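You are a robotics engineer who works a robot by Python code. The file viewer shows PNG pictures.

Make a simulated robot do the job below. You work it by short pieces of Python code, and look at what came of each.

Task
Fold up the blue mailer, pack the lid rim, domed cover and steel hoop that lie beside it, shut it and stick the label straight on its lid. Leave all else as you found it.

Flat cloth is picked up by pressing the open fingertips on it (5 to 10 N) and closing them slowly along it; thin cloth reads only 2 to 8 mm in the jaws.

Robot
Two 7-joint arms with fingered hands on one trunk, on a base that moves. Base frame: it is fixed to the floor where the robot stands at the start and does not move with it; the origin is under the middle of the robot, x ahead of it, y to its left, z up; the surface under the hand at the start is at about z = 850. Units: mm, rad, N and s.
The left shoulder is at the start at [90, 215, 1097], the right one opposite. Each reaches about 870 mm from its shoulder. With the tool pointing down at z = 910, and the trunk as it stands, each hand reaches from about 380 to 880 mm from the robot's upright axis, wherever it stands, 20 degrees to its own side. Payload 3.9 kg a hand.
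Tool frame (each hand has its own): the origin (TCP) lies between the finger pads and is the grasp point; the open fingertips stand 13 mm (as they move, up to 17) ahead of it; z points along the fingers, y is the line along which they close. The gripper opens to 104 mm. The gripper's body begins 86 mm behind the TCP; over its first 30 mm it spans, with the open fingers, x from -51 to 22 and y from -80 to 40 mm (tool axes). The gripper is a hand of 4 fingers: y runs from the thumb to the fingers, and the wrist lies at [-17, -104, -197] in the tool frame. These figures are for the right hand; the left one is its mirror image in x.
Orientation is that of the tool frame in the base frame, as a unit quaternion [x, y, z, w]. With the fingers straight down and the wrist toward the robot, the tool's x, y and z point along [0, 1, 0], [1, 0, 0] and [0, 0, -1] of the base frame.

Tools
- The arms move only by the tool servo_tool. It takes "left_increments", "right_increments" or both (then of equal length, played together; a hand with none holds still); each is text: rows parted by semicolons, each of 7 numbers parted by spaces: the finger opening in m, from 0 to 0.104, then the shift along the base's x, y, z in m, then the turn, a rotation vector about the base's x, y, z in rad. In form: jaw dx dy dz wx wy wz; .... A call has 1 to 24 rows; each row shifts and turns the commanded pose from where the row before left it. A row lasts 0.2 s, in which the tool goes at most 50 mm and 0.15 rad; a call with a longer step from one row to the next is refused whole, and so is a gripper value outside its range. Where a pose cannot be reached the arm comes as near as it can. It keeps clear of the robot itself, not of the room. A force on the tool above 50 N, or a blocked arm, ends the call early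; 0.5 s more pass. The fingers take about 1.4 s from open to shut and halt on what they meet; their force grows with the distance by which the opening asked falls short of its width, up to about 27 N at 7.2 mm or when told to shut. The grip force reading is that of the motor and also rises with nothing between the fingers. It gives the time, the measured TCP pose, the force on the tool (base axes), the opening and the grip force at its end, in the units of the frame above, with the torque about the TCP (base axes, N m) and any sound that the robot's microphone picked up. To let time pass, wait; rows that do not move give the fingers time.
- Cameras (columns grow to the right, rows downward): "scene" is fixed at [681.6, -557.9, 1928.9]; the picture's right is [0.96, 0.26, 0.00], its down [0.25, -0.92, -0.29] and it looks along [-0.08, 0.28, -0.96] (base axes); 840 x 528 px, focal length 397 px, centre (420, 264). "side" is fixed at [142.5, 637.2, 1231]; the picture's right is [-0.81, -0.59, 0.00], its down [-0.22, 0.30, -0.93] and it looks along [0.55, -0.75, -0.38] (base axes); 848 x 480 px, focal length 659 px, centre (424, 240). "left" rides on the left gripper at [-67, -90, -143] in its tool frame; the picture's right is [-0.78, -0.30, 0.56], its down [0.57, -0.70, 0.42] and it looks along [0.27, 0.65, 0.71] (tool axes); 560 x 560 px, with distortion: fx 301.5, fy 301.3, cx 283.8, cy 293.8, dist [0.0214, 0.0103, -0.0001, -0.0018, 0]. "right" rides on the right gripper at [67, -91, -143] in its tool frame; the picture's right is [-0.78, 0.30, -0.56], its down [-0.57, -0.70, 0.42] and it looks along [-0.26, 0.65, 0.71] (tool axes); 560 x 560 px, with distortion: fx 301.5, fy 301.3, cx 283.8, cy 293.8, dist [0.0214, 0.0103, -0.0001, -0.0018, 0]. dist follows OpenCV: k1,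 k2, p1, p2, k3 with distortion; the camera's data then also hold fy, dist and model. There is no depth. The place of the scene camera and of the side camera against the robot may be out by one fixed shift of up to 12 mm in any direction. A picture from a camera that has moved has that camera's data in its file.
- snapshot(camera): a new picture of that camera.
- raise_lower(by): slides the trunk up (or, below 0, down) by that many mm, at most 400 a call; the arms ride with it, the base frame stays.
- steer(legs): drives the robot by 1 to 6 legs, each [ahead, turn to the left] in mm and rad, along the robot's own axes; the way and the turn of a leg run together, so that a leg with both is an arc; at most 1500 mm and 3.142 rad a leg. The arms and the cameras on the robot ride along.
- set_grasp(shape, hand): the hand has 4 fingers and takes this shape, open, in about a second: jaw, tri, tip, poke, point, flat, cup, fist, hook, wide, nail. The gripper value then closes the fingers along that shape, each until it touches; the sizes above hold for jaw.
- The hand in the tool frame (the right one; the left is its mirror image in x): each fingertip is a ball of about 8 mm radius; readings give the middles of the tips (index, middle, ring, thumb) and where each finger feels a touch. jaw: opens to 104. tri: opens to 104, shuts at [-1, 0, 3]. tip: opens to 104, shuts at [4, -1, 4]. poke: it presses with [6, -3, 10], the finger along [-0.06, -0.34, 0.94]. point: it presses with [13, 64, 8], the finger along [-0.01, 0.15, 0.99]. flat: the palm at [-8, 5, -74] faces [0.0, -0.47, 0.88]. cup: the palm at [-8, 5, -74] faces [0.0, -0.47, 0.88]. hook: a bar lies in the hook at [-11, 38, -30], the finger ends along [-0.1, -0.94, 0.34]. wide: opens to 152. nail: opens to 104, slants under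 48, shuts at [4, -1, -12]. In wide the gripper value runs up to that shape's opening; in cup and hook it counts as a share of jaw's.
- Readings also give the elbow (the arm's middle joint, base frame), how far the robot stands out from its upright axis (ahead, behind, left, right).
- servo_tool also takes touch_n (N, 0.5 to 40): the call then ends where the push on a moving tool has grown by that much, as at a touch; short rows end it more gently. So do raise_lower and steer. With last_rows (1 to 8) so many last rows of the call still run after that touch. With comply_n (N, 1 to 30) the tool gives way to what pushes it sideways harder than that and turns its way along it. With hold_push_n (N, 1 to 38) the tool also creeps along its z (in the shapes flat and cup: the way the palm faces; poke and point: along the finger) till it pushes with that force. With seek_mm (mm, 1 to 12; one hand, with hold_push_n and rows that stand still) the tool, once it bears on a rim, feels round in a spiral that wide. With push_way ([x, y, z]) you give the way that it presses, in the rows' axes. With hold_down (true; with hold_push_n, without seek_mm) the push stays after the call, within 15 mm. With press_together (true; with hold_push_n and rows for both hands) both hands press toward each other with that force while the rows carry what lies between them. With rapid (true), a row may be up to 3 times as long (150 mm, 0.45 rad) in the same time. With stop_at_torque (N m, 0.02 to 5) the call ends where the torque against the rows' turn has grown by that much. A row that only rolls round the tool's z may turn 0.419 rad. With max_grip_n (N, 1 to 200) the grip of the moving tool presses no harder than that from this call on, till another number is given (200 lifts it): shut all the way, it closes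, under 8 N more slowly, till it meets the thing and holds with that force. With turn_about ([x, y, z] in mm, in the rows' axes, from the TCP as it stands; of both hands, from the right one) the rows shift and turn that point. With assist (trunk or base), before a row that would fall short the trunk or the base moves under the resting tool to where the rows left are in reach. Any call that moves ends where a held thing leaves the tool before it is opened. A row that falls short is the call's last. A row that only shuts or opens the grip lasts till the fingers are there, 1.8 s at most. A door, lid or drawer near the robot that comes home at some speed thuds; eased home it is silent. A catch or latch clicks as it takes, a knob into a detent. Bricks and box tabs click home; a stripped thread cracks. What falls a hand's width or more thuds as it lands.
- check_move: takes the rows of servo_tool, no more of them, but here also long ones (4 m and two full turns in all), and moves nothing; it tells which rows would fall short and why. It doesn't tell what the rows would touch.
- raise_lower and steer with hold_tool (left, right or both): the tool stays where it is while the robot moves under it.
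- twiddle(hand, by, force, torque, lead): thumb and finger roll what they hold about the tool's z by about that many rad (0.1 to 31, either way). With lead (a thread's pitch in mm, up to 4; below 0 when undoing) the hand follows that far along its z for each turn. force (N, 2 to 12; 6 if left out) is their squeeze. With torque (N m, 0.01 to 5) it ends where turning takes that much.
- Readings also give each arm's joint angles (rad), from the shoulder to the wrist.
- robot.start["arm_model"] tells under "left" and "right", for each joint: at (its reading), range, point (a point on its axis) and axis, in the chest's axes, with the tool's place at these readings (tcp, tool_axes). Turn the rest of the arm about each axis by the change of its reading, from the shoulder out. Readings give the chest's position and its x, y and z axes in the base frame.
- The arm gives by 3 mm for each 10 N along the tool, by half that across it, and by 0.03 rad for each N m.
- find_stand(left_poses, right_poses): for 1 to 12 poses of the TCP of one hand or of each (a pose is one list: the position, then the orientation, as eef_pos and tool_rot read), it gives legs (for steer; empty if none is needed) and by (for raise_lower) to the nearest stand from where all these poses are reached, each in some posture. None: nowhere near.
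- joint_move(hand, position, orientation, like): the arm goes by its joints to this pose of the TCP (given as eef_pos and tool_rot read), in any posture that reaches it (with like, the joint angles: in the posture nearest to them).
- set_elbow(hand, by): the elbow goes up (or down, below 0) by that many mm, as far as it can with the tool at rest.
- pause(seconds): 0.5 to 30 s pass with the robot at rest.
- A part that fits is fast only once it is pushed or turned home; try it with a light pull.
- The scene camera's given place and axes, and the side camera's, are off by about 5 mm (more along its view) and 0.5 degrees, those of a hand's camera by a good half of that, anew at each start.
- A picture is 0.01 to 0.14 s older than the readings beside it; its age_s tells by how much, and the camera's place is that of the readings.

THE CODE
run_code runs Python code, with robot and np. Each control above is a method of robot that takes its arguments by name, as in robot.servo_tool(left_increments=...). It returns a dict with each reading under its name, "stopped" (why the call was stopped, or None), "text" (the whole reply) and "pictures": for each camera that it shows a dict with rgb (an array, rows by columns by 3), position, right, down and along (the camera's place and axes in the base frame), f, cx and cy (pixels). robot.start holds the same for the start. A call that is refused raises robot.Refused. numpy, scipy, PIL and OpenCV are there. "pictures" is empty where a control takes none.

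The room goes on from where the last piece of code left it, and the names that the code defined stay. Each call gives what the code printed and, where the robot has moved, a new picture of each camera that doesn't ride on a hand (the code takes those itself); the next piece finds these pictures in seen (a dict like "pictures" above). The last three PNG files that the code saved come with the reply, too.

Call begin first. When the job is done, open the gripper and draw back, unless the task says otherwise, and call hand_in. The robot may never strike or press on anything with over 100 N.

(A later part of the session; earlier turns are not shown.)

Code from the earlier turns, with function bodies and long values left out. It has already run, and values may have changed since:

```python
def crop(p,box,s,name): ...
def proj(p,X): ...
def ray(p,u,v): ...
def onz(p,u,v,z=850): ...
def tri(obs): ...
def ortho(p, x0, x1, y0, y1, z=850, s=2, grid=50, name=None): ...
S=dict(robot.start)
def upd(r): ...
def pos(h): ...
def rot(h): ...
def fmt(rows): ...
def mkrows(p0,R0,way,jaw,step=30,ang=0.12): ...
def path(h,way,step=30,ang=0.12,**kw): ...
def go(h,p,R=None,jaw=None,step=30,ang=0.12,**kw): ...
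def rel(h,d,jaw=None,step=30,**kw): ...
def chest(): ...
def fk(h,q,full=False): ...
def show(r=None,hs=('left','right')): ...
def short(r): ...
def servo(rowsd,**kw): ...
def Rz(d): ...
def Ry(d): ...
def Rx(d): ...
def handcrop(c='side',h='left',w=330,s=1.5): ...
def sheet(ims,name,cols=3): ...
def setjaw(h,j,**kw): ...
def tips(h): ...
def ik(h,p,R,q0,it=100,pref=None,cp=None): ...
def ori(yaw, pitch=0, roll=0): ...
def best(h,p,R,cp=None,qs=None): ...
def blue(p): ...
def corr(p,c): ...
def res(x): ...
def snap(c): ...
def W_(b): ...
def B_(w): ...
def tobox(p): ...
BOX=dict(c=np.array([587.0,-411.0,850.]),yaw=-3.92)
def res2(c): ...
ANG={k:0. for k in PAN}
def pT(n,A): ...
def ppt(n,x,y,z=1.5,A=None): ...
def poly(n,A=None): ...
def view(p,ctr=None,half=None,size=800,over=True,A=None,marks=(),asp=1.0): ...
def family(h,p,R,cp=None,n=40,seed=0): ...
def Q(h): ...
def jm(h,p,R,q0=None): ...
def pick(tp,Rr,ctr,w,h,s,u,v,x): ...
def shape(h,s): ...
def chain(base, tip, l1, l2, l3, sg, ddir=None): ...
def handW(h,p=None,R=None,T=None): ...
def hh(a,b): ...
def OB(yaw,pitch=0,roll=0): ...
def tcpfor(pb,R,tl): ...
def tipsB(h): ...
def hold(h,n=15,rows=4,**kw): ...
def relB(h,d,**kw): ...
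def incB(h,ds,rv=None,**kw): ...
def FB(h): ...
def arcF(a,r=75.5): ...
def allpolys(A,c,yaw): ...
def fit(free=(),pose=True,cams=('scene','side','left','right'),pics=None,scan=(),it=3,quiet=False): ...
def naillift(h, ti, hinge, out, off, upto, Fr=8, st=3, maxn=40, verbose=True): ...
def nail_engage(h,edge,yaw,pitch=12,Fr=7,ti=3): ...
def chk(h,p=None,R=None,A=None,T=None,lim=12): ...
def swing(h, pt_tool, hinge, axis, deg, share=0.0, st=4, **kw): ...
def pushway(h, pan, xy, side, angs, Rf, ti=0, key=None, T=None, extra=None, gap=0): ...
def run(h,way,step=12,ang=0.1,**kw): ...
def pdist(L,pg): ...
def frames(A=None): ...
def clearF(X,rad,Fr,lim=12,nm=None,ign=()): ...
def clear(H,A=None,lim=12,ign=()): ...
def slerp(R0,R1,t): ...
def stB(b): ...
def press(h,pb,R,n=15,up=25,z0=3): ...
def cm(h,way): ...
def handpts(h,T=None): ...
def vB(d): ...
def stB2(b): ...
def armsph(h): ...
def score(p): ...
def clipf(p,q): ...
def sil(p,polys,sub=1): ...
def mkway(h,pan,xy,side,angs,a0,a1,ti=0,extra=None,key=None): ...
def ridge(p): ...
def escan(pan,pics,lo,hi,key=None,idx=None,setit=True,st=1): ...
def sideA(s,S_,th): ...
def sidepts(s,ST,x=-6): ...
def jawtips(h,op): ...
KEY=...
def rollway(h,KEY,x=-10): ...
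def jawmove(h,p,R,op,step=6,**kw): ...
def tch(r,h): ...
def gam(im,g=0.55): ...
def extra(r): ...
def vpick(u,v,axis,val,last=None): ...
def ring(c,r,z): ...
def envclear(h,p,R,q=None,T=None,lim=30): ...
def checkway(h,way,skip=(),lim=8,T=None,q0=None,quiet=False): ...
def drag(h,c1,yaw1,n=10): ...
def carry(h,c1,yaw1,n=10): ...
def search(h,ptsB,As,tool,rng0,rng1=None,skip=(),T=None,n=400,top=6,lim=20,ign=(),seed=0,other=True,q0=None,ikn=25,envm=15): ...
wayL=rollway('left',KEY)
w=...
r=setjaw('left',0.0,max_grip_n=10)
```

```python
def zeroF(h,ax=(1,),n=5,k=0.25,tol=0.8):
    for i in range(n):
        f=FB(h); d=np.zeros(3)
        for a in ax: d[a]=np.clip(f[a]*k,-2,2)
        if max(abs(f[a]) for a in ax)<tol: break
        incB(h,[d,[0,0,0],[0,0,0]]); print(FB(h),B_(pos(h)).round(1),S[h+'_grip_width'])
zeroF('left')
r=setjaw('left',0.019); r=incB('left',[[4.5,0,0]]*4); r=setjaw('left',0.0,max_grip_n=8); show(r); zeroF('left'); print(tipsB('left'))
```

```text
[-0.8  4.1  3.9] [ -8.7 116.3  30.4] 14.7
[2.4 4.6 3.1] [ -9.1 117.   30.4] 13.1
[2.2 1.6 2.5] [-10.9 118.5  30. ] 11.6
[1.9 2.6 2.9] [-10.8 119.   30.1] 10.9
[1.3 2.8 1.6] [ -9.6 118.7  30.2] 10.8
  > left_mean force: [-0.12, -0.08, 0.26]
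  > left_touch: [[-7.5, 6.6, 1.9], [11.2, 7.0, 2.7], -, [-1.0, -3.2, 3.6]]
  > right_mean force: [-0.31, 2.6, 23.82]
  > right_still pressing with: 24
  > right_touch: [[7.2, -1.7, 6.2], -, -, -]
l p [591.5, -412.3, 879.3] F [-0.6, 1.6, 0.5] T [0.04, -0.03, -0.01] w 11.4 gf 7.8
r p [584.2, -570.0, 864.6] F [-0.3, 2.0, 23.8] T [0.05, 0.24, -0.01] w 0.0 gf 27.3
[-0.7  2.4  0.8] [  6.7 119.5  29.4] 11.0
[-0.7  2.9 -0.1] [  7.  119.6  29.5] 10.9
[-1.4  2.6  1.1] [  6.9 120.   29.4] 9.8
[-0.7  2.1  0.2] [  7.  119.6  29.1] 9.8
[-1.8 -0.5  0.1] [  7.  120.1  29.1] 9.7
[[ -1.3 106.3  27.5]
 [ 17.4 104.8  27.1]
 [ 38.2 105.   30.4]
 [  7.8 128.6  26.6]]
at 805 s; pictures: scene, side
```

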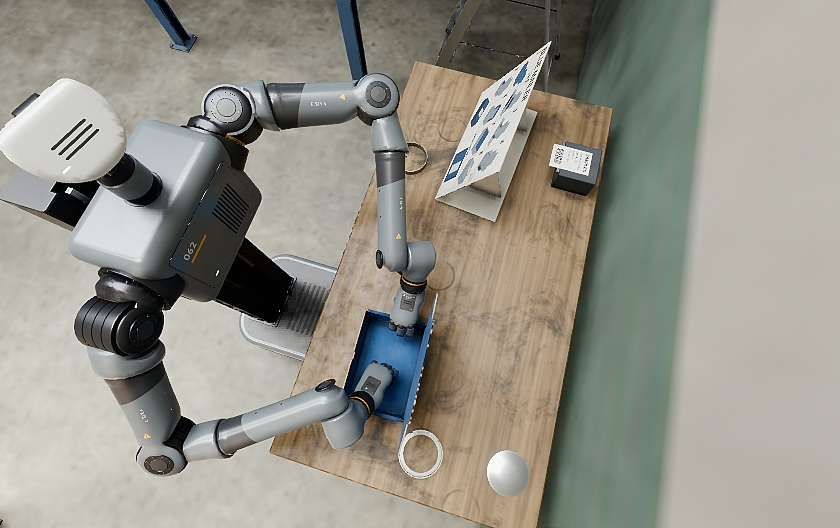

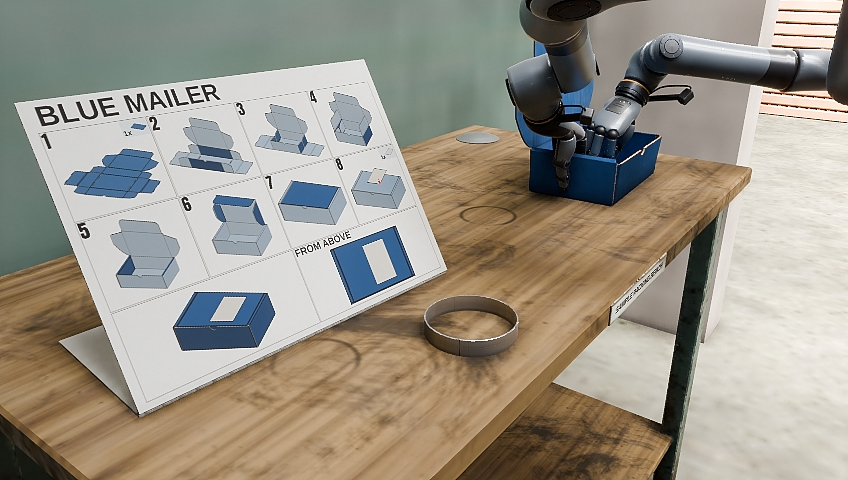

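```python
r=rel('right',(0,0,8),step=3); r=rel('right',(0,0,110),step=15)
shape('right','tip'); r=setjaw('right',0.0,max_grip_n=15); print(S['right_fingertips'])
Tt=np.array(S['right_fingertips'][0])
res=search('right',[np.array([-58,114,92.])],[{}],Tt,[(0,70),(0,40),(-30,10)],skip=('t0','t3','f0'),n=300)
R=OB(24,22,-14)
checkway('right',[(tcpfor((-60,114,88),R,Tt),R)],lim=20)
pics=[snap('right'),snap('left')]
sheet([view(pics[0],size=600,over=False),view(pics[1],size=600,over=False)],'a.png',2)
```

```text
[[7.2, 4.3, 3.8], [-11.0, -2.7, -46.1], [-30.5, -7.0, -53.9], [0.2, -7.9, 3.3]]
  clr 20 ik 0.44 [  2.  28. -30.] [  2.  28. -30.]
  clr 20 ik 0.42 [  1.  31. -24.] [  1.  31. -24.]
  clr 20 ik 0.38 [  0.  27. -19.] [  0.  27. -19.]
  clr 20 ik 0.35 [ 10.  35. -24.] [ 10.  35. -24.]
  clr 20 ik 0.34 [  8.  26. -24.] [  8.  26. -24.]
  clr 20 ik 0.34 [ 10.  33. -22.] [ 10.  33. -22.]
  feasible 278 25
hands (27, 'palm', 'f1', 0) near {'F': (9.5, 't3', 0), 'eFL': (4.6, 't0', 0), 'SL': (5.0, 't0', 0), 'bL': (2.0, 't0', 0), 'IL': (3.5, 't0', 0)} ik margin 0.18 err 0.0
at 813 s; pictures: scene, side, a.png
```

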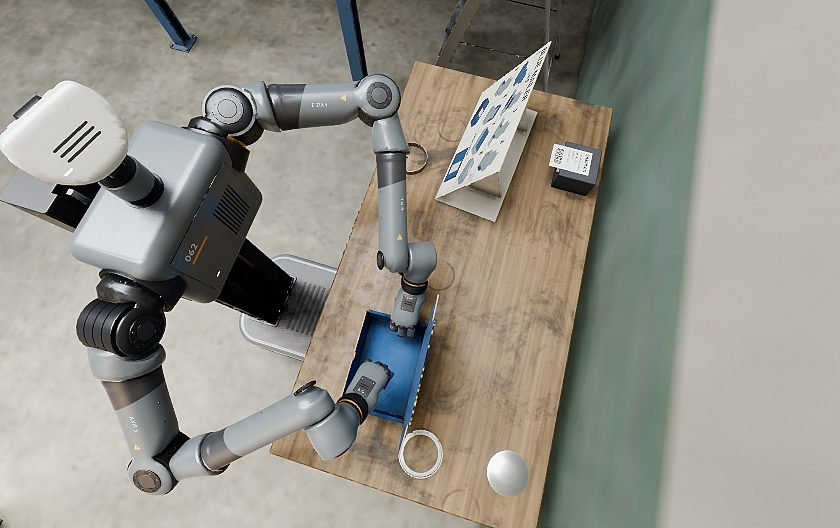

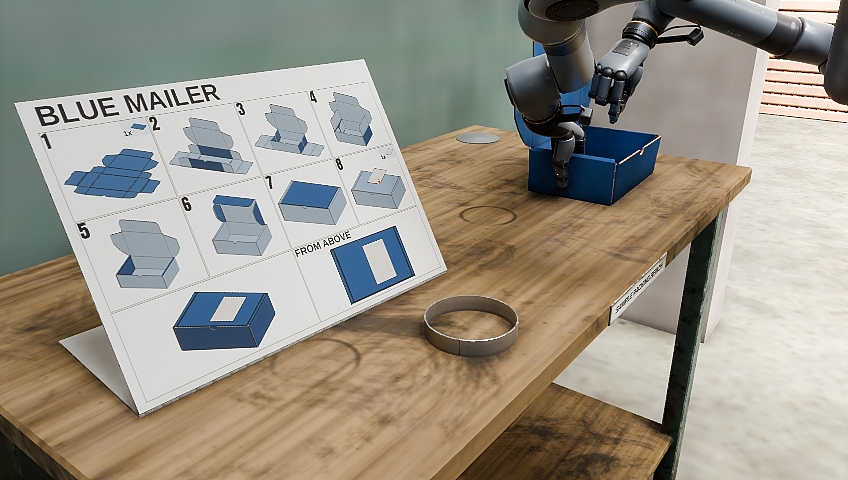

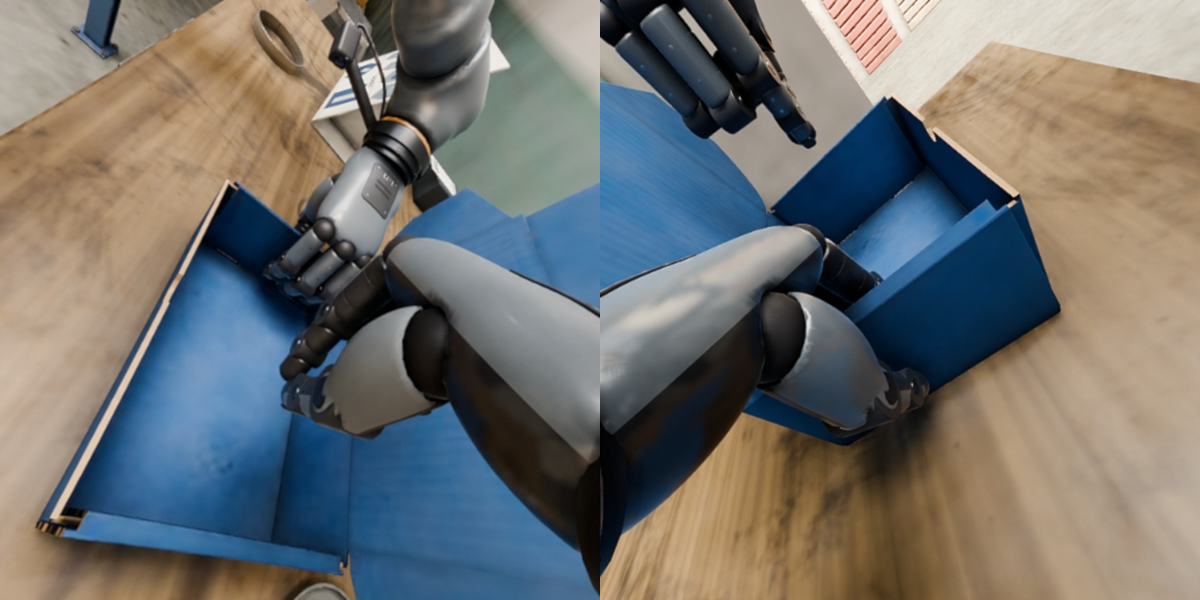

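```python
pics=fit([],pose=True)
R=OB(14,23,-17)
way=[(tcpfor((-60,20,135),slerp(rot('right'),R,0.6),Tt),slerp(rot('right'),R,0.6)),(tcpfor((-58,114.5,112),R,Tt),R),(tcpfor((-58,114.5,96),R,Tt),R)]
checkway('right',way,lim=20); cm('right',way)
r=run('right',way,step=15)
r=rel('right',(0,0,-14),step=1.5,touch_n=3); show(r); print(tipsB('right')[[0,3]])
pics=[snap('right'),snap('left')]
sheet([view(pics[0],(-50,114,70),70,size=600,over=False),view(pics[1],(-50,114,70),70,size=600,over=False)],'a.png',2)
```

```text
box [ 590.2 -533.7] 2.07 {}
hands (29, 'palm', 'f1', 2) near {'F': (14.8, 't3', 2), 'eFL': (12.4, 't0', 2), 'SL': (12.3, 't0', 2), 'bL': (10.0, 't0', 2), 'IL': (10.9, 't3', 2)} ik margin 0.00 err 52.6
every row is in reach
right fingertips at the last pose, as now bent (base frame): [[529.0, -421.0, 945.0], [505.0, -433.0, 992.0], [503.0, -451.0, 1003.0], [520.0, -432.0, 943.0]]
STOP: stopped in row 7 (right hand): the force on the tool changed by as much as was asked; the commanded pose now lies on the row's line, as far along as the tool got
  > left_touch: [[-8.2, 7.3, 2.4], [11.2, 6.9, 3.9], -, [0.4, -2.2, 2.3]]
  > stopped in row 7 (right hand): the force on the tool changed by as much as was asked; the commanded pose now lies on the row's line, as far along as the tool got
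l p [594.3, -412.7, 878.3] F [-0.3, 0.4, 0.1] T [-0.03, 0.03, -0.02] w 9.0 gf 7.9
r p [525.6, -427.3, 942.7] F [0.0, -0.9, 1.0] T [-0.03, 0.0, -0.02] w 0.1 gf 14.4
[[-60.9 115.2  87.6]
 [-63.9 103.5  89.8]]
at 821 s; pictures: scene, side, a.png
```

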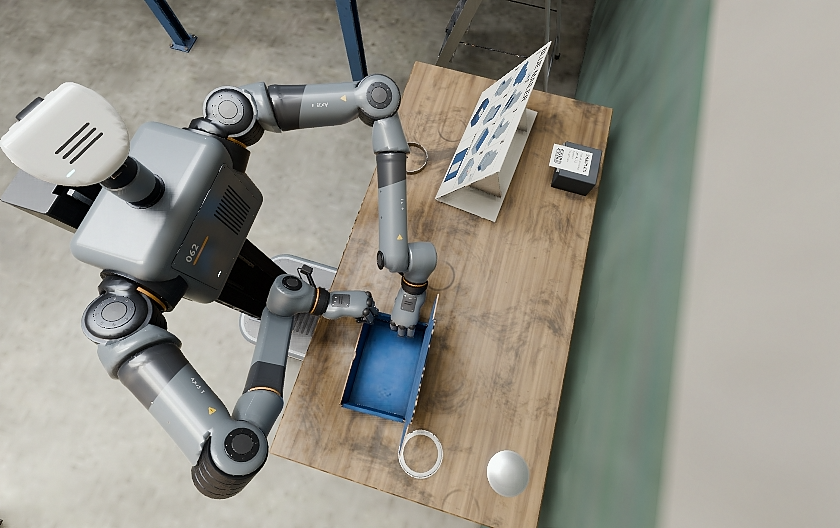

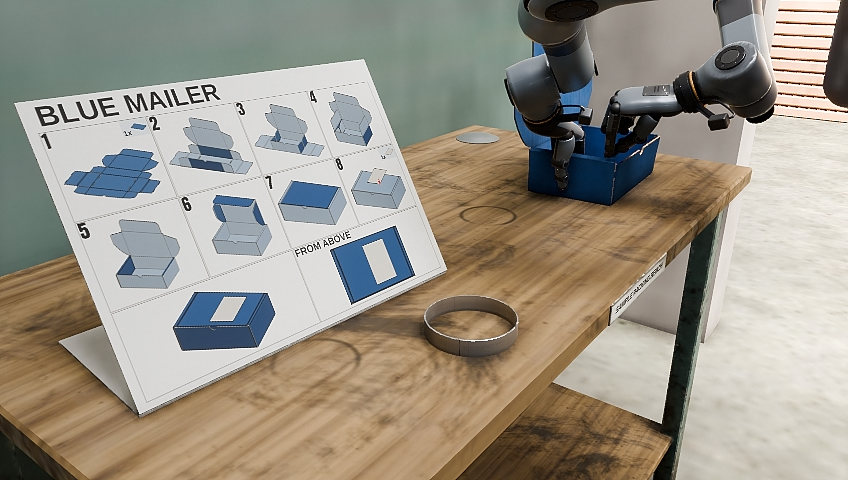

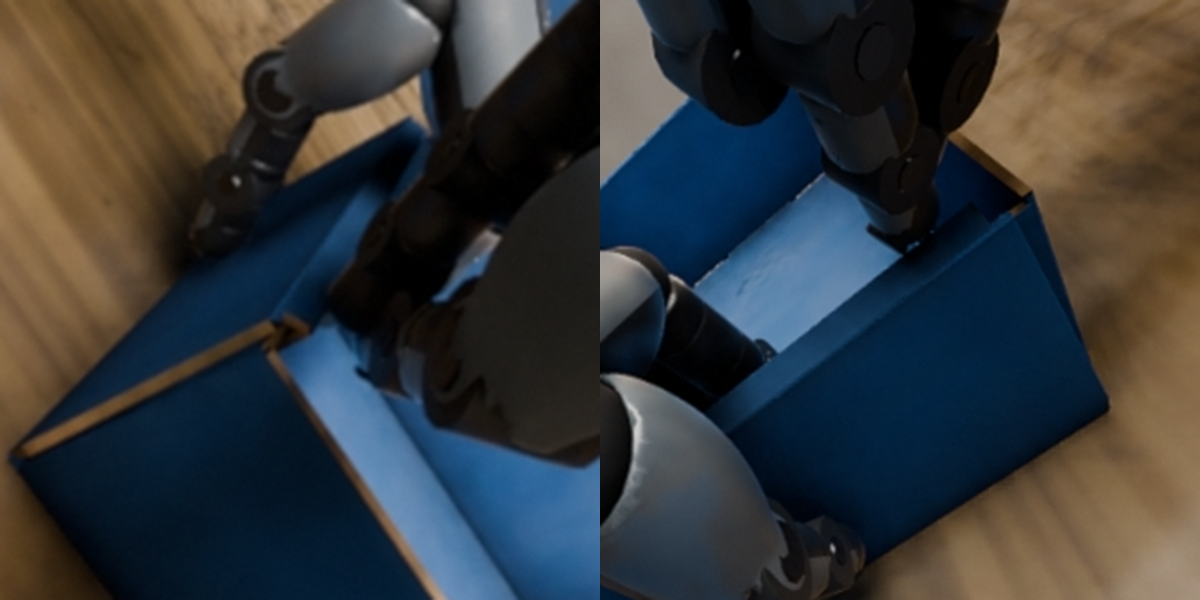

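```python
def snd(r): return [e for e in extra(r) if 'heard' in e or 'sound' in e]
r=incB('right',[[0,0,3]]); r=incB('right',[[0,2.5,0]])
for i in range(12):
    r=incB('right',[[0,0,-1.2],[0,0,-0.3]]); f=FB('right'); print(f,tipsB('right')[0],FB('left'),S['left_grip_width'],snd(r))
    if f[2]>19 or snd(r): break
pics=[snap('right'),snap('left')]
sheet([view(pics[0],(-50,114,70),70,size=600,over=False),view(pics[1],(-50,114,70),70,size=600,over=False)],'a.png',2)
```

```text
[-0.4 -0.6  0.8] [-61.6 117.3  89.9] [-0.5  0.5  1.2] 8.9 []
[ 0.7 -0.4  0.5] [-61.  116.8  88.3] [ 0.1 -0.1  0.8] 8.9 []
[-1.1  0.4  1.8] [-61.3 117.   87.9] [-0.3  0.3  0.7] 8.9 []
[ 0.4 -0.3  5.7] [-61.3 117.3  87.7] [0.4 0.2 1. ] 8.9 []
[-0.4  1.   4.6] [-61.7 117.2  87.6] [ 0.7 -0.9  0. ] 8.9 []
[-1.3  0.2  8.5] [-61.7 117.3  87.4] [ 0.7 -0.2 -0.6] 8.7 []
[-0.4 -0.4 10.2] [-62.4 117.5  86.7] [ 1.4  0.4 -0.8] 8.7 []
[ 1.3 -0.4 14.5] [-62.5 117.9  86.2] [ 0.2  0.2 -0.5] 8.7 []
[ 0.7 -0.9 14.4] [-61.7 118.9  86.7] [ 1.3  0.1 -0.9] 8.6 []
[ 0.2 -1.2 18.5] [-61.6 118.3  84.2] [ 1.8  0.7 -0.8] 8.4 []
[-1.1 -1.1 21.9] [-61.7 118.2  84.1] [2.  1.1 0. ] 8.4 []
at 828 s; pictures: scene, side, a.png
```

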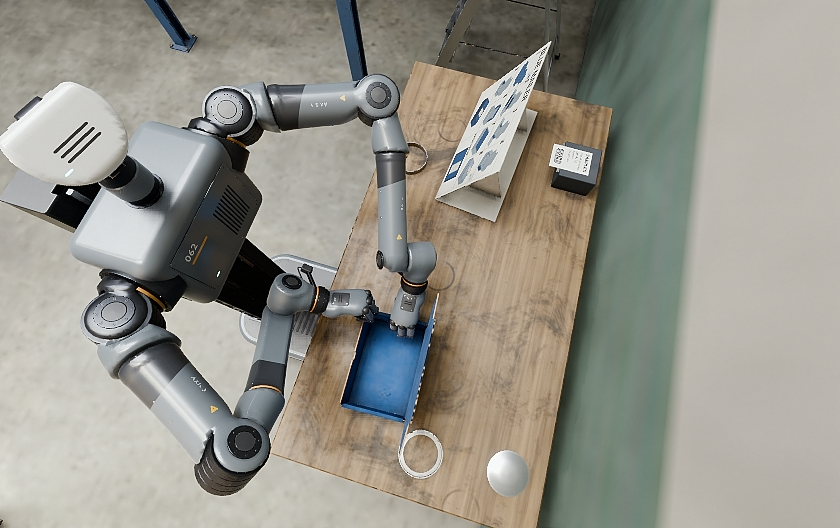

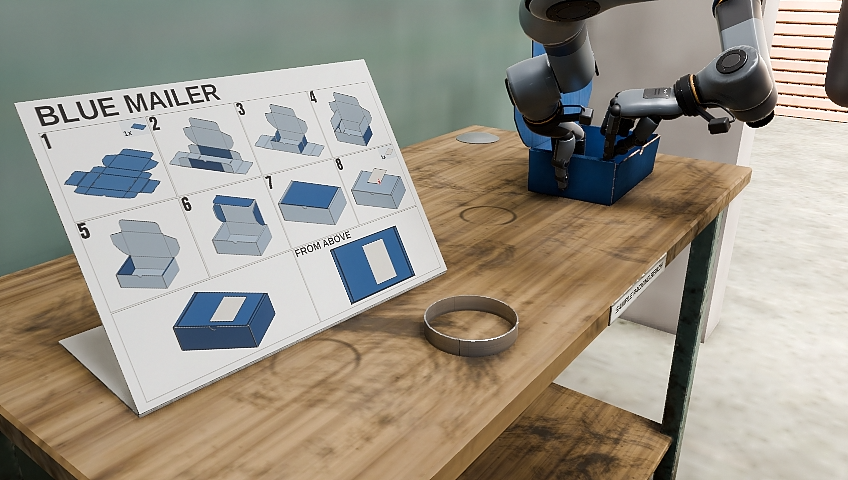

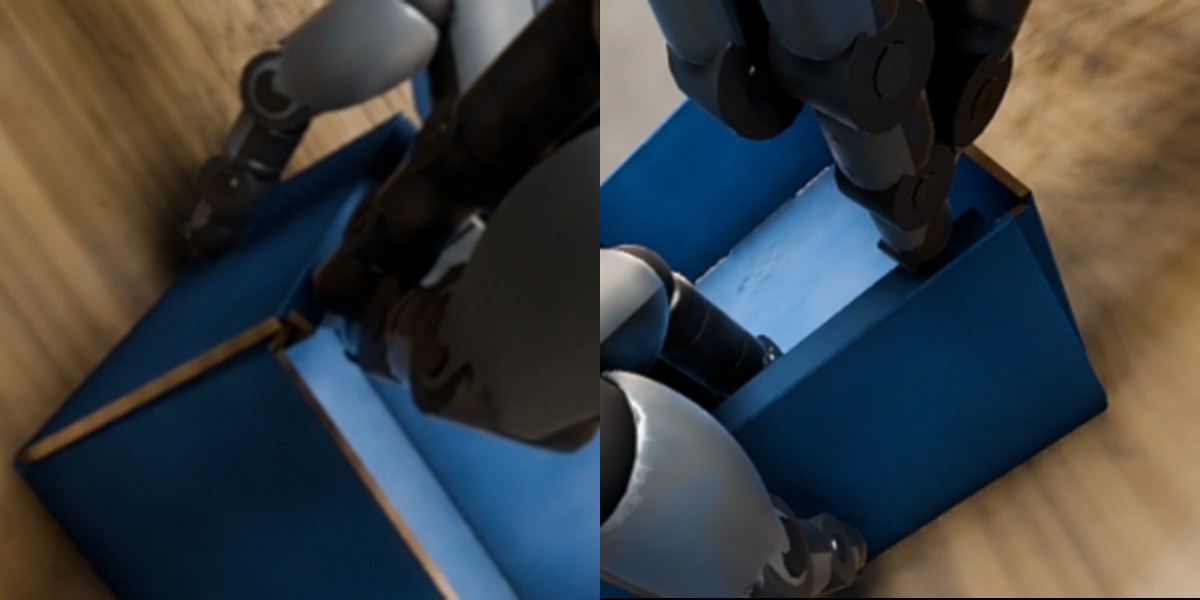

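```python
for g in (15,25,8,3):
    r=servo({'left':[[0.0,0,0,0,0,0,0]]*4},max_grip_n=g); print(g,FB('right'),tipsB('right')[0],FB('left'),S['left_grip_width'],S['left_finger_force'],snd(r))
for j in (0.012,0.016,0.022):
    r=servo({'left':[[j,0,0,0,0,0,0]]*3}); print(j,FB('right'),tipsB('right')[0],FB('left'),S['left_grip_width'],tch(r,'left'),snd(r))
pics=[snap('right'),snap('left')]
sheet([view(pics[0],(-50,114,70),70,size=600,over=False),view(pics[1],(-50,114,70),70,size=600,over=False)],'a.png',2)
```

```text
15 [-1.  -1.4 20.9] [-61.7 118.3  84.1] [ 2.3  0.6 -0.1] 8.7 15.7 []
25 [-1.  -2.3 20.8] [-61.7 118.2  84.1] [1.5 1.3 0.2] 7.0 25.0 []
8 [-0.1 -1.2 21.3] [-61.7 118.3  84. ] [3.3 0.5 0.3] 6.7 8.6 []
3 [-0.5 -0.1 19.6] [-61.8 118.3  84. ] [ 2.2  0.2 -1. ] 8.5 3.1 []
0.012 [-0.  -1.1 19.9] [-61.9 118.3  83.9] [-0.7 -1.4  0. ] 11.2 ['-', 'x', '-', '-'] []
0.016 [ 0.6 -0.9 18.9] [-61.9 118.3  83.9] [ 0.3 -0.6  0.2] 17.4 ['-', '-', '-', '-'] []
0.022 [ 0.1 -0.9 20.2] [-61.9 118.3  83.9] [ 0.2  0.2 -0.3] 21.9 ['-', '-', '-', '-'] []
at 835 s; pictures: scene, side, a.png
```

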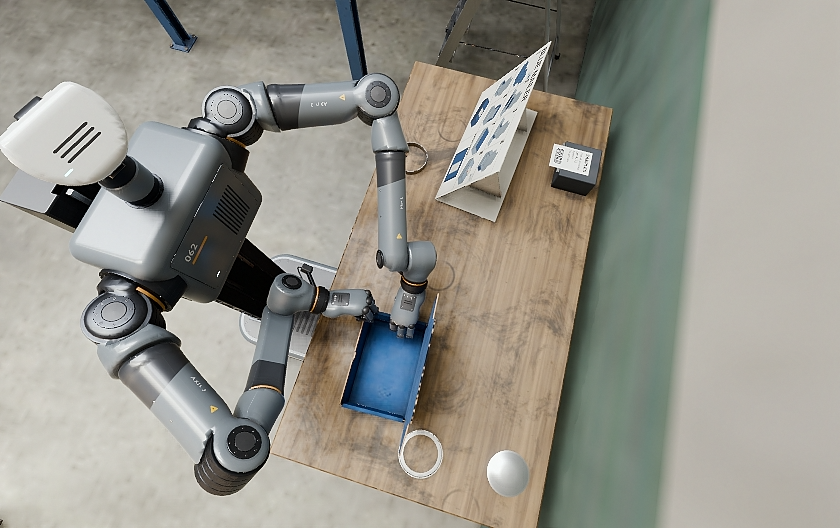

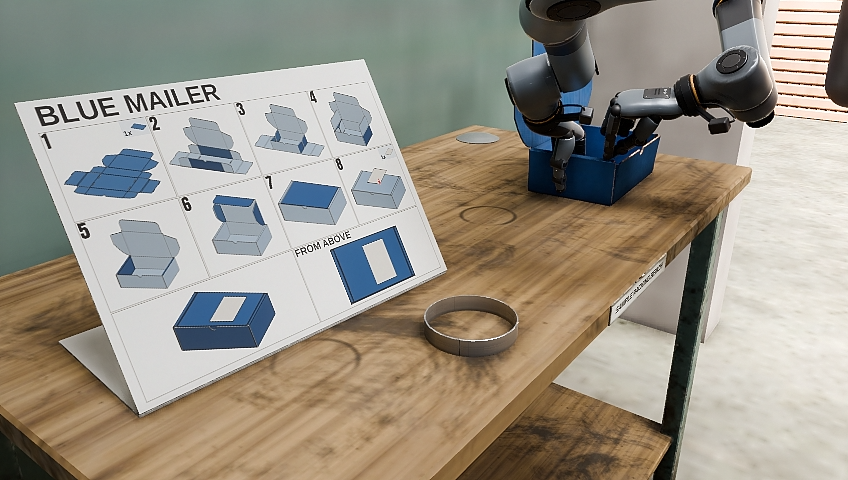

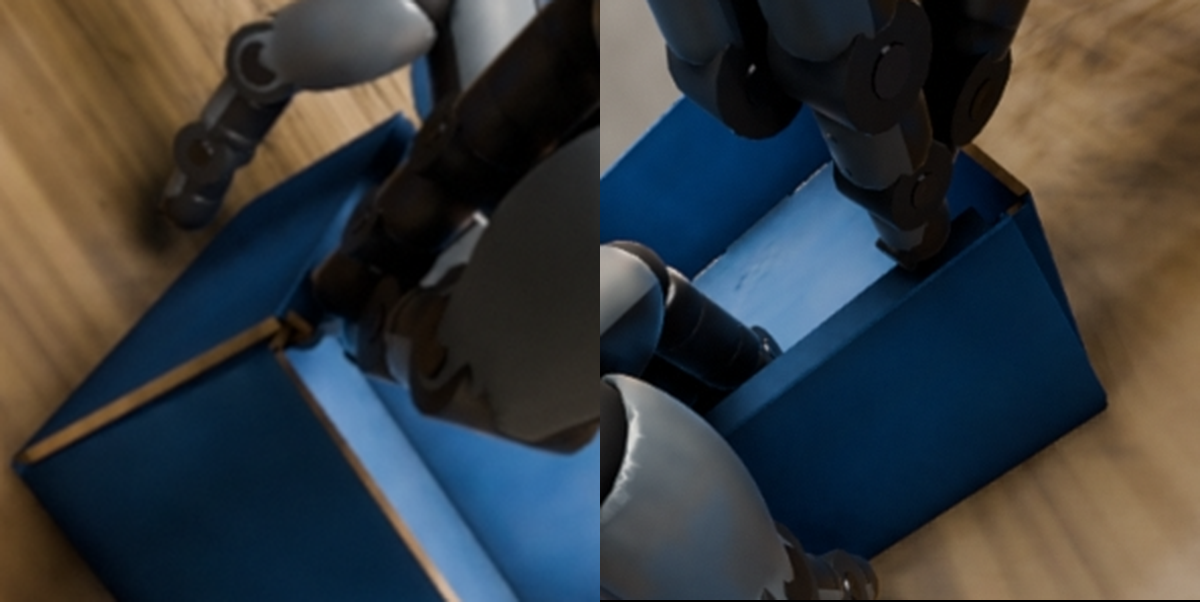

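```python
r=setjaw('left',0.026,max_grip_n=200); T=np.array(S['left_fingertips']); print(T, tipsB('left'))
R=OB(-90,3,0); Tm=T[:2].mean(0)
way=[(pos('left')+[0,0,35],rot('left')),(pos('left')+[0,0,72],R),(tcpfor((12,115,96),R,Tm),R)]
hm=checkway('left',way,lim=10)[0]
if hm[0]>8:
    r=run('left',way,step=10); print(tipsB('left'))
    r=rel('left',(0,0,-12),step=1.5,touch_n=3); print(tipsB('left'),FB('left'),FB('right'),tch(r,'left'))
pics=[snap('right'),snap('left')]
sheet([view(pics[0],(-20,114,70),90,size=600,over=False),view(pics[1],(-20,114,70),90,size=600,over=False)],'a.png',2)
```

```text
[[ -9.1  20.3   4. ]
 [  9.9  20.6   3.3]
 [ 31.3  21.2   1. ]
 [  0.3 -21.8   3.1]] [[ -1.7 101.9  29. ]
 [ 17.3 101.5  29.6]
 [ 38.7 101.1  31.9]
 [  7.9 143.8  25.5]]
hands (33, 'f1', 'palm', 0) near {'eFL': (8.1, 't0', 0), 'eBL': (1.4, 't1', 0), 'bL': (7.3, 't2', 0), 'IL': (2.6, 't0', 0)} ik margin 0.59 err 0.0
[[  1.3 115.4  93.3]
 [ 20.3 115.   94. ]
 [ 41.7 114.5  96.2]
 [ 10.9 157.4  91.7]]
[[  2.  117.   88.9]
 [ 21.  117.6  88.6]
 [ 42.4 116.1  91.8]
 [ 11.5 159.   87.3]] [0.4 0.2 2.1] [ 0.7 -0.3  2.4] ['-', 'x', '-', '-']
at 840 s; pictures: scene, side, a.png
```

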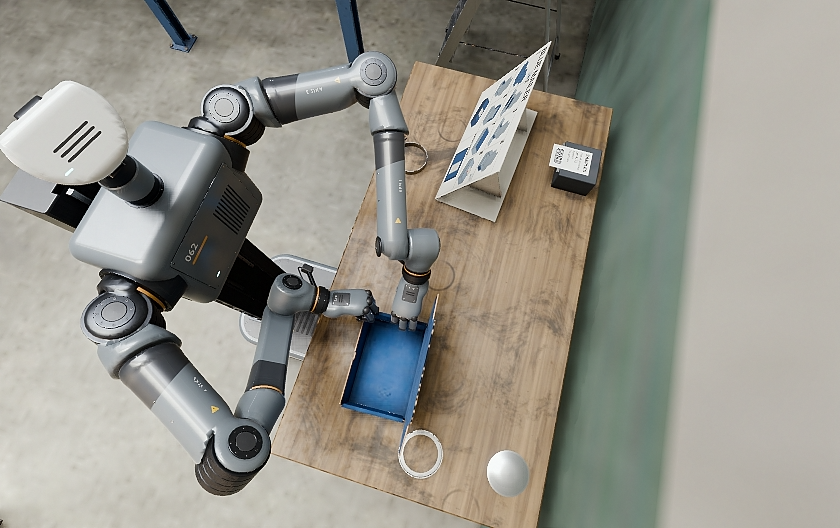

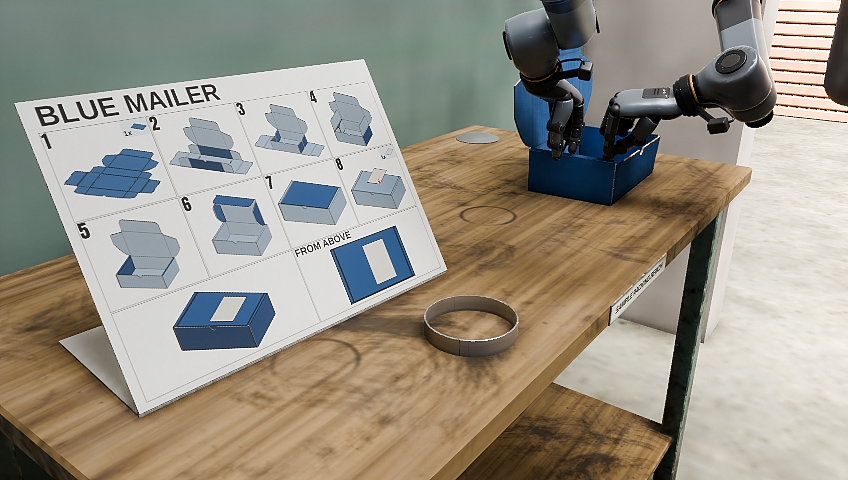

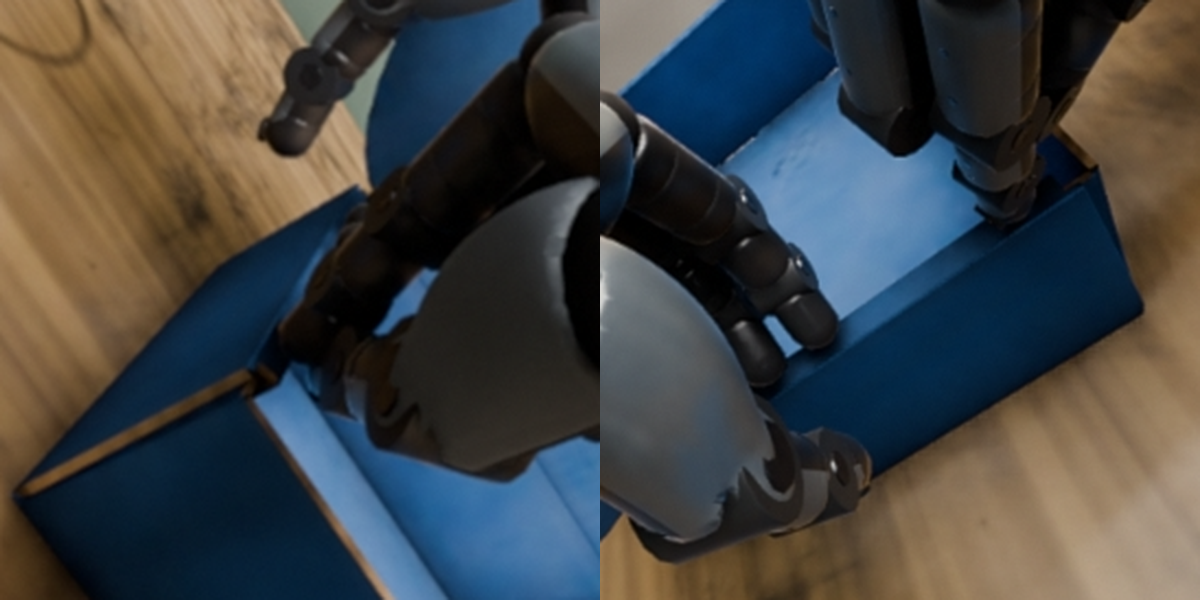

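```python
for i in range(16):
    r=incB('left',[[0,0,-1.2],[0,0,-0.3]]); f=FB('left'); print(f,tipsB('left')[1],FB('right'),tch(r,'left'),snd(r))
    if f[2]>30 or snd(r): break
pics=[snap('right'),snap('left')]
sheet([view(pics[0],(-20,114,70),90,size=600,over=False),view(pics[1],(-20,114,70),90,size=600,over=False)],'a.png',2)
```

```text
[-0.6  0.3  3.5] [ 21.5 117.   88.5] [ 1.6 -0.1  3.1] ['-', 'x', '-', '-'] []
[-0.9  0.7  5.5] [ 23.7 115.7  87.9] [2.  0.5 2. ] ['x', 'x', '-', '-'] []
[-0.8  1.   6.6] [ 23.7 115.8  87.9] [0.7 0.1 1.8] ['x', 'x', '-', '-'] []
[-1.3  1.3 11.3] [ 24.1 115.7  87.6] [ 0.1 -0.4  0.9] ['-', 'x', '-', '-'] []
[-1.3  1.1 13.6] [ 24.1 115.8  87.8] [0.3 0.3 0.4] ['-', 'x', '-', '-'] []
[-1.9  2.9 16.1] [ 24.  116.6  88.1] [ 0.4 -0.3 -0.5] ['-', 'x', '-', '-'] ['heard: click, click']
at 845 s; pictures: scene, side, a.png
```

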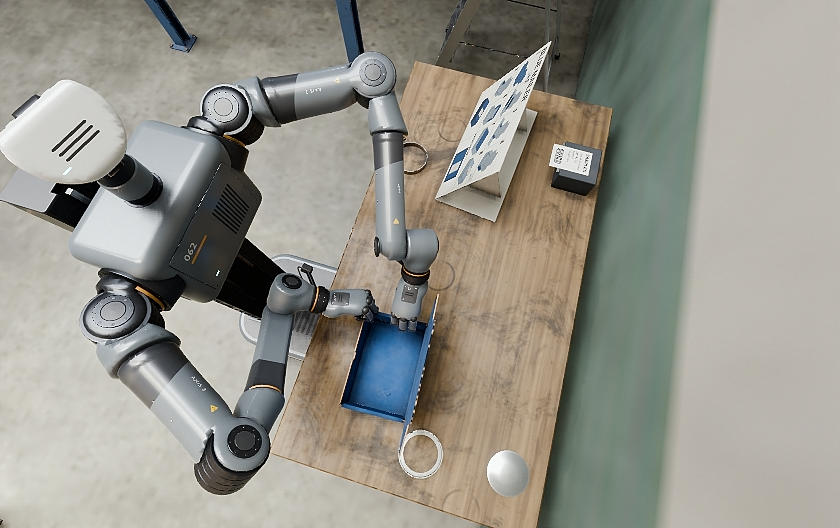

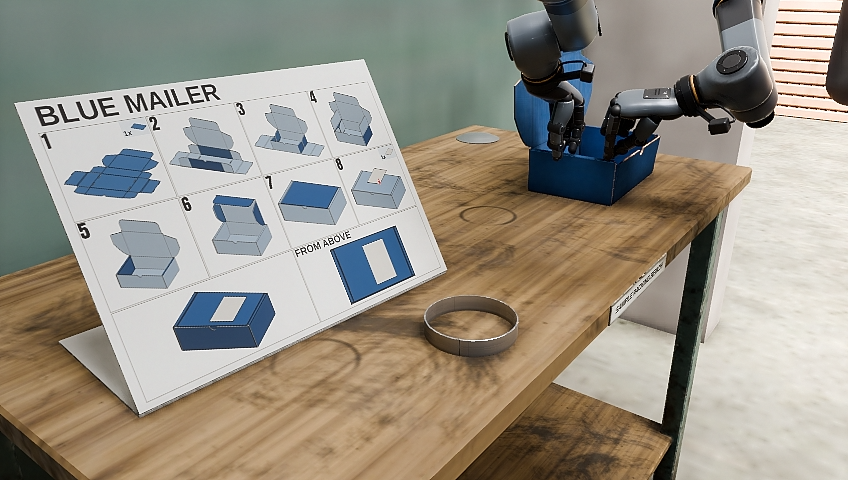

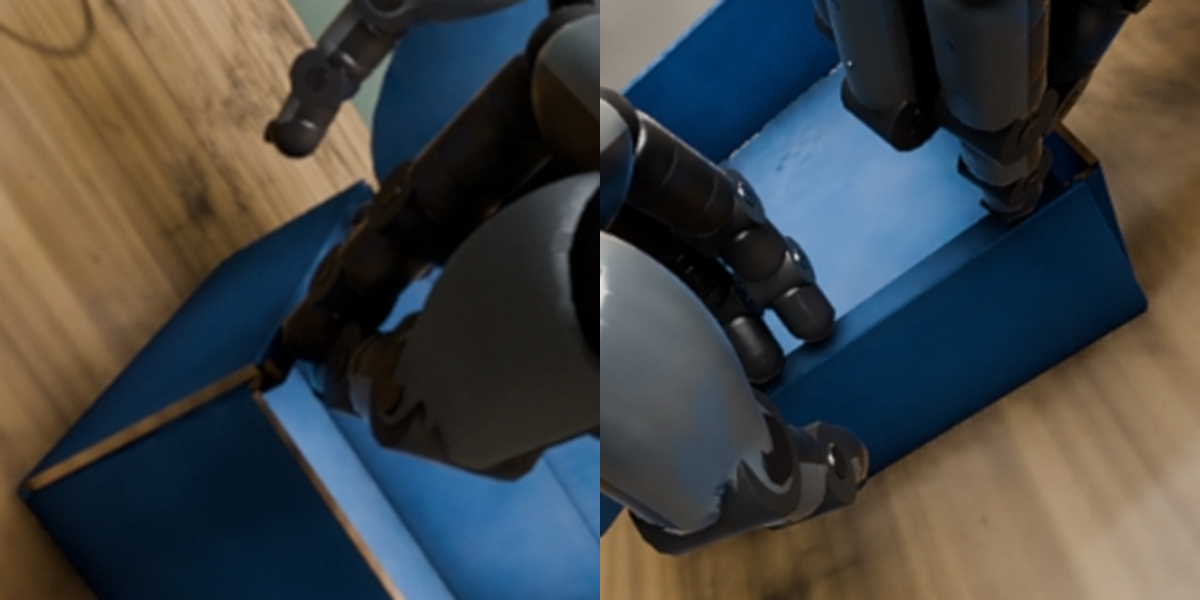

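```python
for i in range(4):
    r=incB('left',[[0,0,-1.2],[0,0,-0.3]]); f=FB('left'); print(f,snd(r))
    if f[2]>24: break
r=rel('right',(0,0,10),step=3); r=rel('right',(0,0,50),step=15); print(snd(r))
r=rel('left',(0,0,12),step=3); print(snd(r)); r=rel('left',(0,0,60),step=15); r=rel('left',(-10,60,30),step=20)
R=OB(50,15,-10); r=go('right',W_((-70,-40,190)),R,step=20); show(r)
pics=fit(['F','B','lid','tuck','wL','wR'],pose=True)
sheet([view(pics[0],(0,0,60),200,size=600),view(pics[1],(0,0,100),200,size=600),view(pics[2],size=600,over=False),view(pics[3],size=600,over=False)],'a.png',2)
```

```text
[-1.6  3.3 16.8] []
[-2.   4.5 21.3] []
[-2.5  5.2 23.2] []
[-2.5  4.4 23.8] []
[]
[]
  > right hand out of reach, approached as far as the arm can: row 3 (row 3: the arm would meet the robot's body; short by 15.0 mm and 0.052 rad)
l p [587.1, -339.5, 1026.1] F [0.1, -0.7, -0.1] T [-0.01, -0.01, -0.01] w 27.6 gf 0.0
r p [527.3, -467.8, 1009.7] F [0.4, 0.2, -0.6] T [-0.01, 0.01, 0.02] w 0.1 gf 15.2
box [ 593.6 -546.9] 2.69 {'F': 88, 'B': 86, 'lid': 1, 'tuck': 0, 'wL': -2, 'wR': 2}
at 859 s; pictures: scene, side, a.png
```

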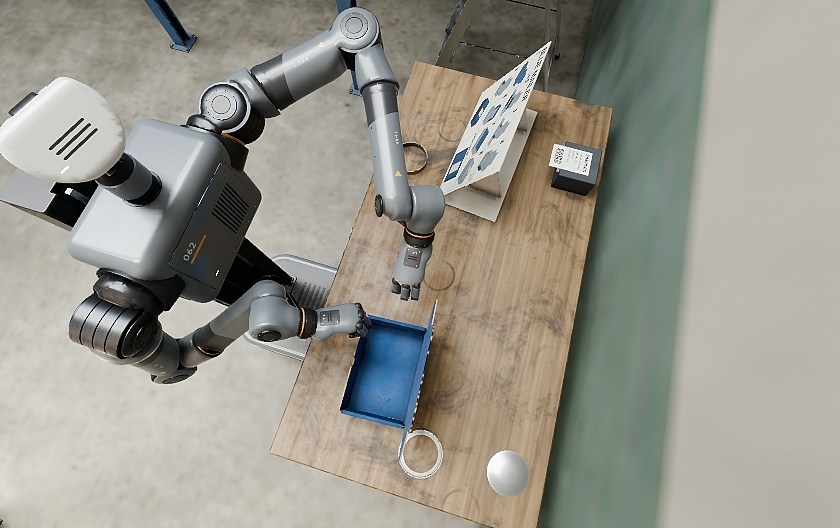

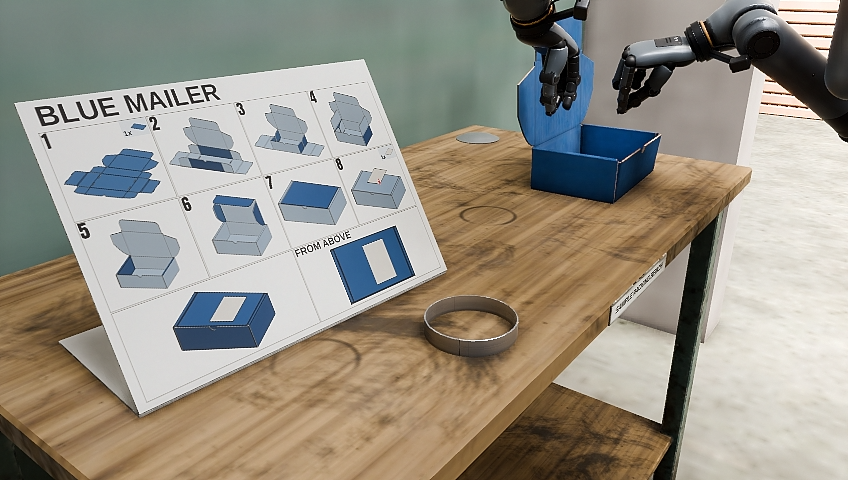

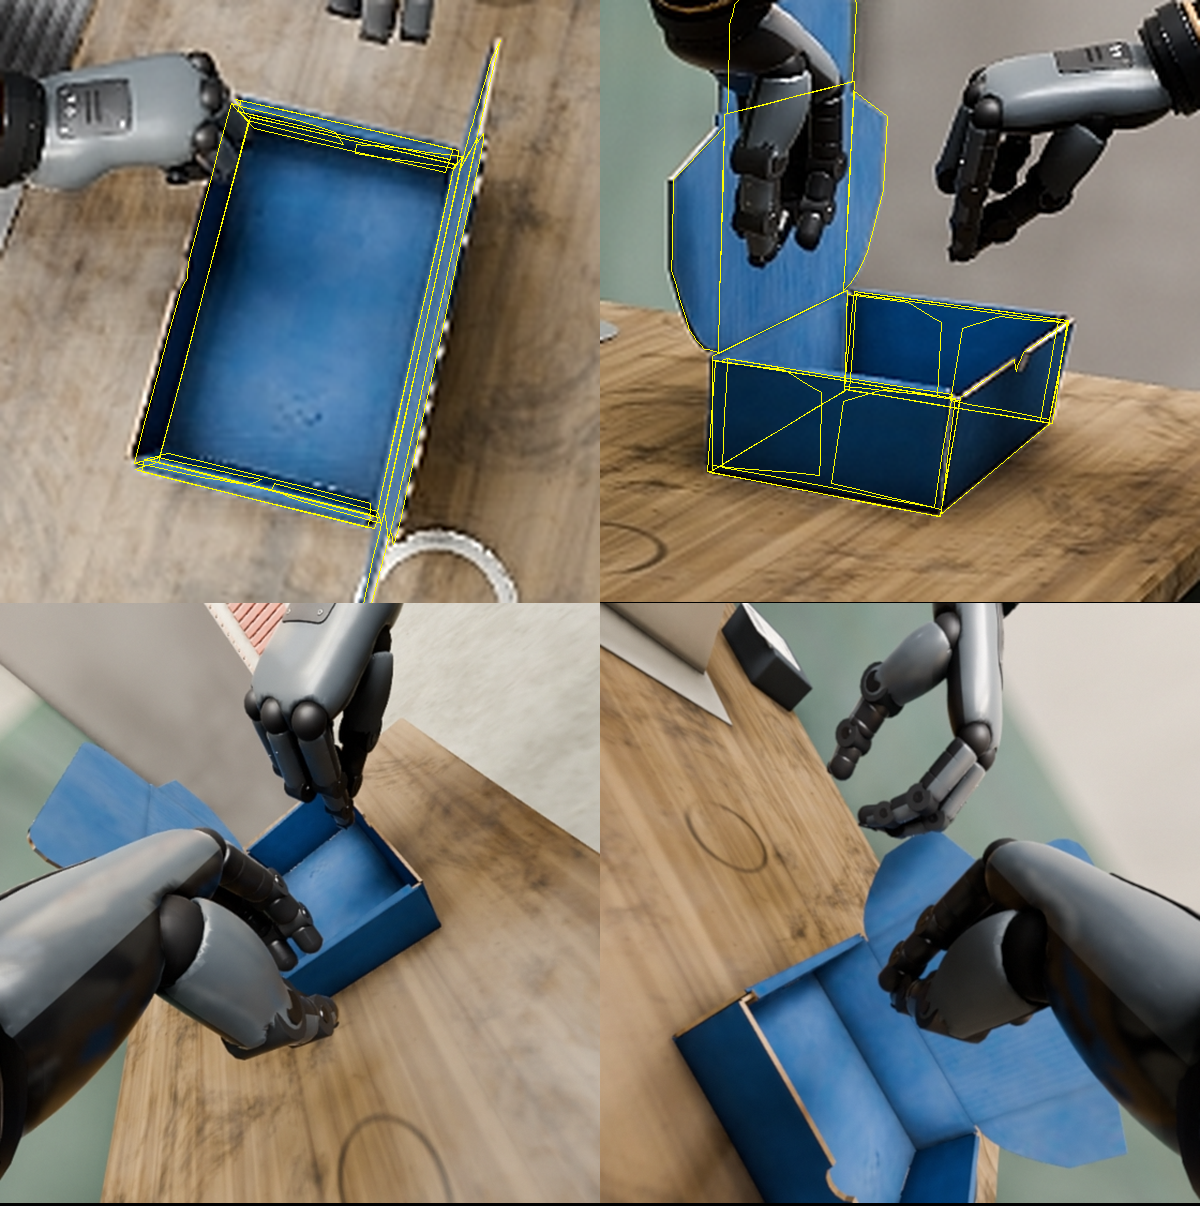

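```python
print(Q('right'),S['right_elbow'])
way=[(pos('right')+[20,-60,20],rot('right')),(np.array([560,-640,1060.]),ori(20,10,0))]
checkway('right',way,lim=30); cm('right',way)
r=run('right',way,step=20); show(r); print(Q('right'),S['right_elbow'])
```

```text
[-0.23   0.281 -0.703  2.512 -0.298 -1.18   0.058] [108.2, -662.1, 971.5]
hands (116, 'f0', 'f0', 0) near {} ik margin 0.00 err 44.8
right hand would fall short: row 1, 2 (row 1: the arm would meet the robot's body; short by 63.0 mm and 0.0 rad; another posture of the arm reaches the last pose; with assist the robot looks for a place from which the rows are in reach)
right fingertips at the last pose, as now bent (base frame): [[555.0, -632.0, 1058.0], [549.0, -654.0, 1118.0], [552.0, -673.0, 1125.0], [554.0, -644.0, 1060.0]]
  > right hand out of reach, approached as far as the arm can: row 1 (row 1: the arm would meet the robot's body; short by 14.0 mm and 0.0 rad)
r p [528.3, -469.6, 1010.6] F [-0.1, -0.9, -1.5] T [0.01, -0.01, -0.03] w 0.1 gf 14.7
  > right hand out of reach, approached as far as the arm can: row 1 (row 1: the arm would meet the robot's body; short by 14.0 mm and 0.0 rad)
l p [586.8, -339.2, 1026.1] F [0.5, 0.6, 0.6] T [0.04, 0.0, 0.03] w 27.6 gf 0.0
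r p [528.3, -469.6, 1010.6] F [-0.1, -0.9, -1.5] T [0.01, -0.01, -0.03] w 0.1 gf 14.7
[-0.255  0.23  -0.689  2.51  -0.297 -1.178  0.   ] [103.1, -647.7, 970.6]
at 860 s; pictures: scene, side
```

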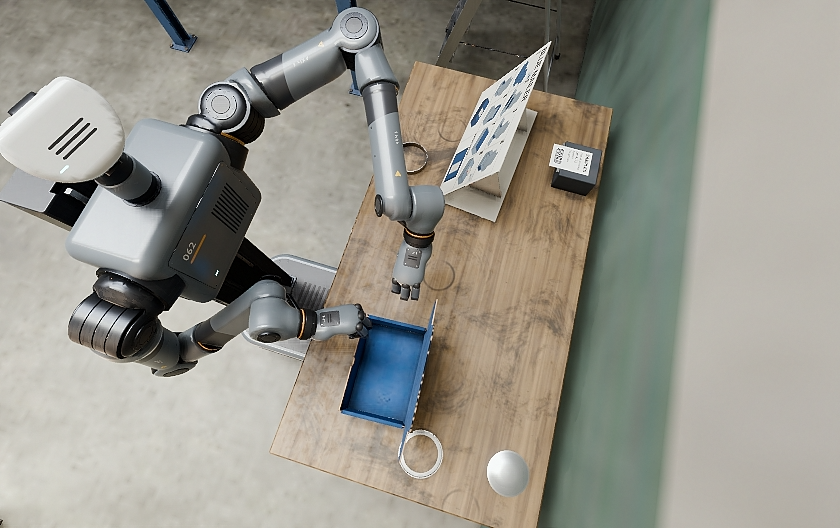

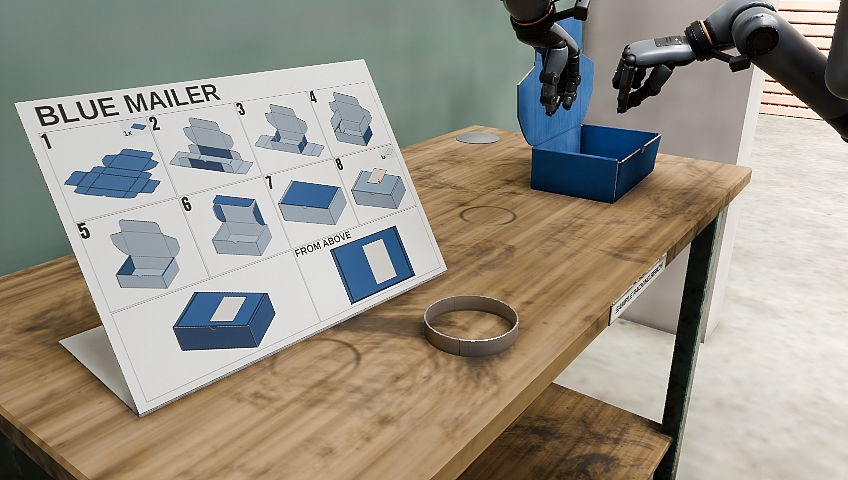

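```python
r=upd(robot.set_elbow(hand='right',by=100)); show(r,('right',)); print(Q('right'),S['right_elbow'])
way=[(pos('right')+[25,0,15],ori(35,10,0)),(np.array([570,-560,1045.]),ori(50,8,0)),(np.array([570,-680,1060.]),ori(40,8,0))]
checkway('right',way,lim=30); cm('right',way)
```

```text
> right hand out of reach, approached as far as the arm can: row 1
r p [528.2, -469.5, 1010.6] F [1.2, 0.2, -0.1] T [0.0, 0.01, -0.01] w 0.1 gf 15.0
[-0.255  0.23  -0.689  2.51  -0.297 -1.178  0.   ] [103.1, -647.7, 970.6]
hands (64, 'f0', 'f0', 0) near {} ik margin 0.05 err 0.0
every row is in reach
right fingertips at the last pose, as now bent (base frame): [[562.0, -674.0, 1057.0], [566.0, -694.0, 1117.0], [575.0, -712.0, 1124.0], [566.0, -685.0, 1059.0]]
at 860 s; pictures: scene, side
```

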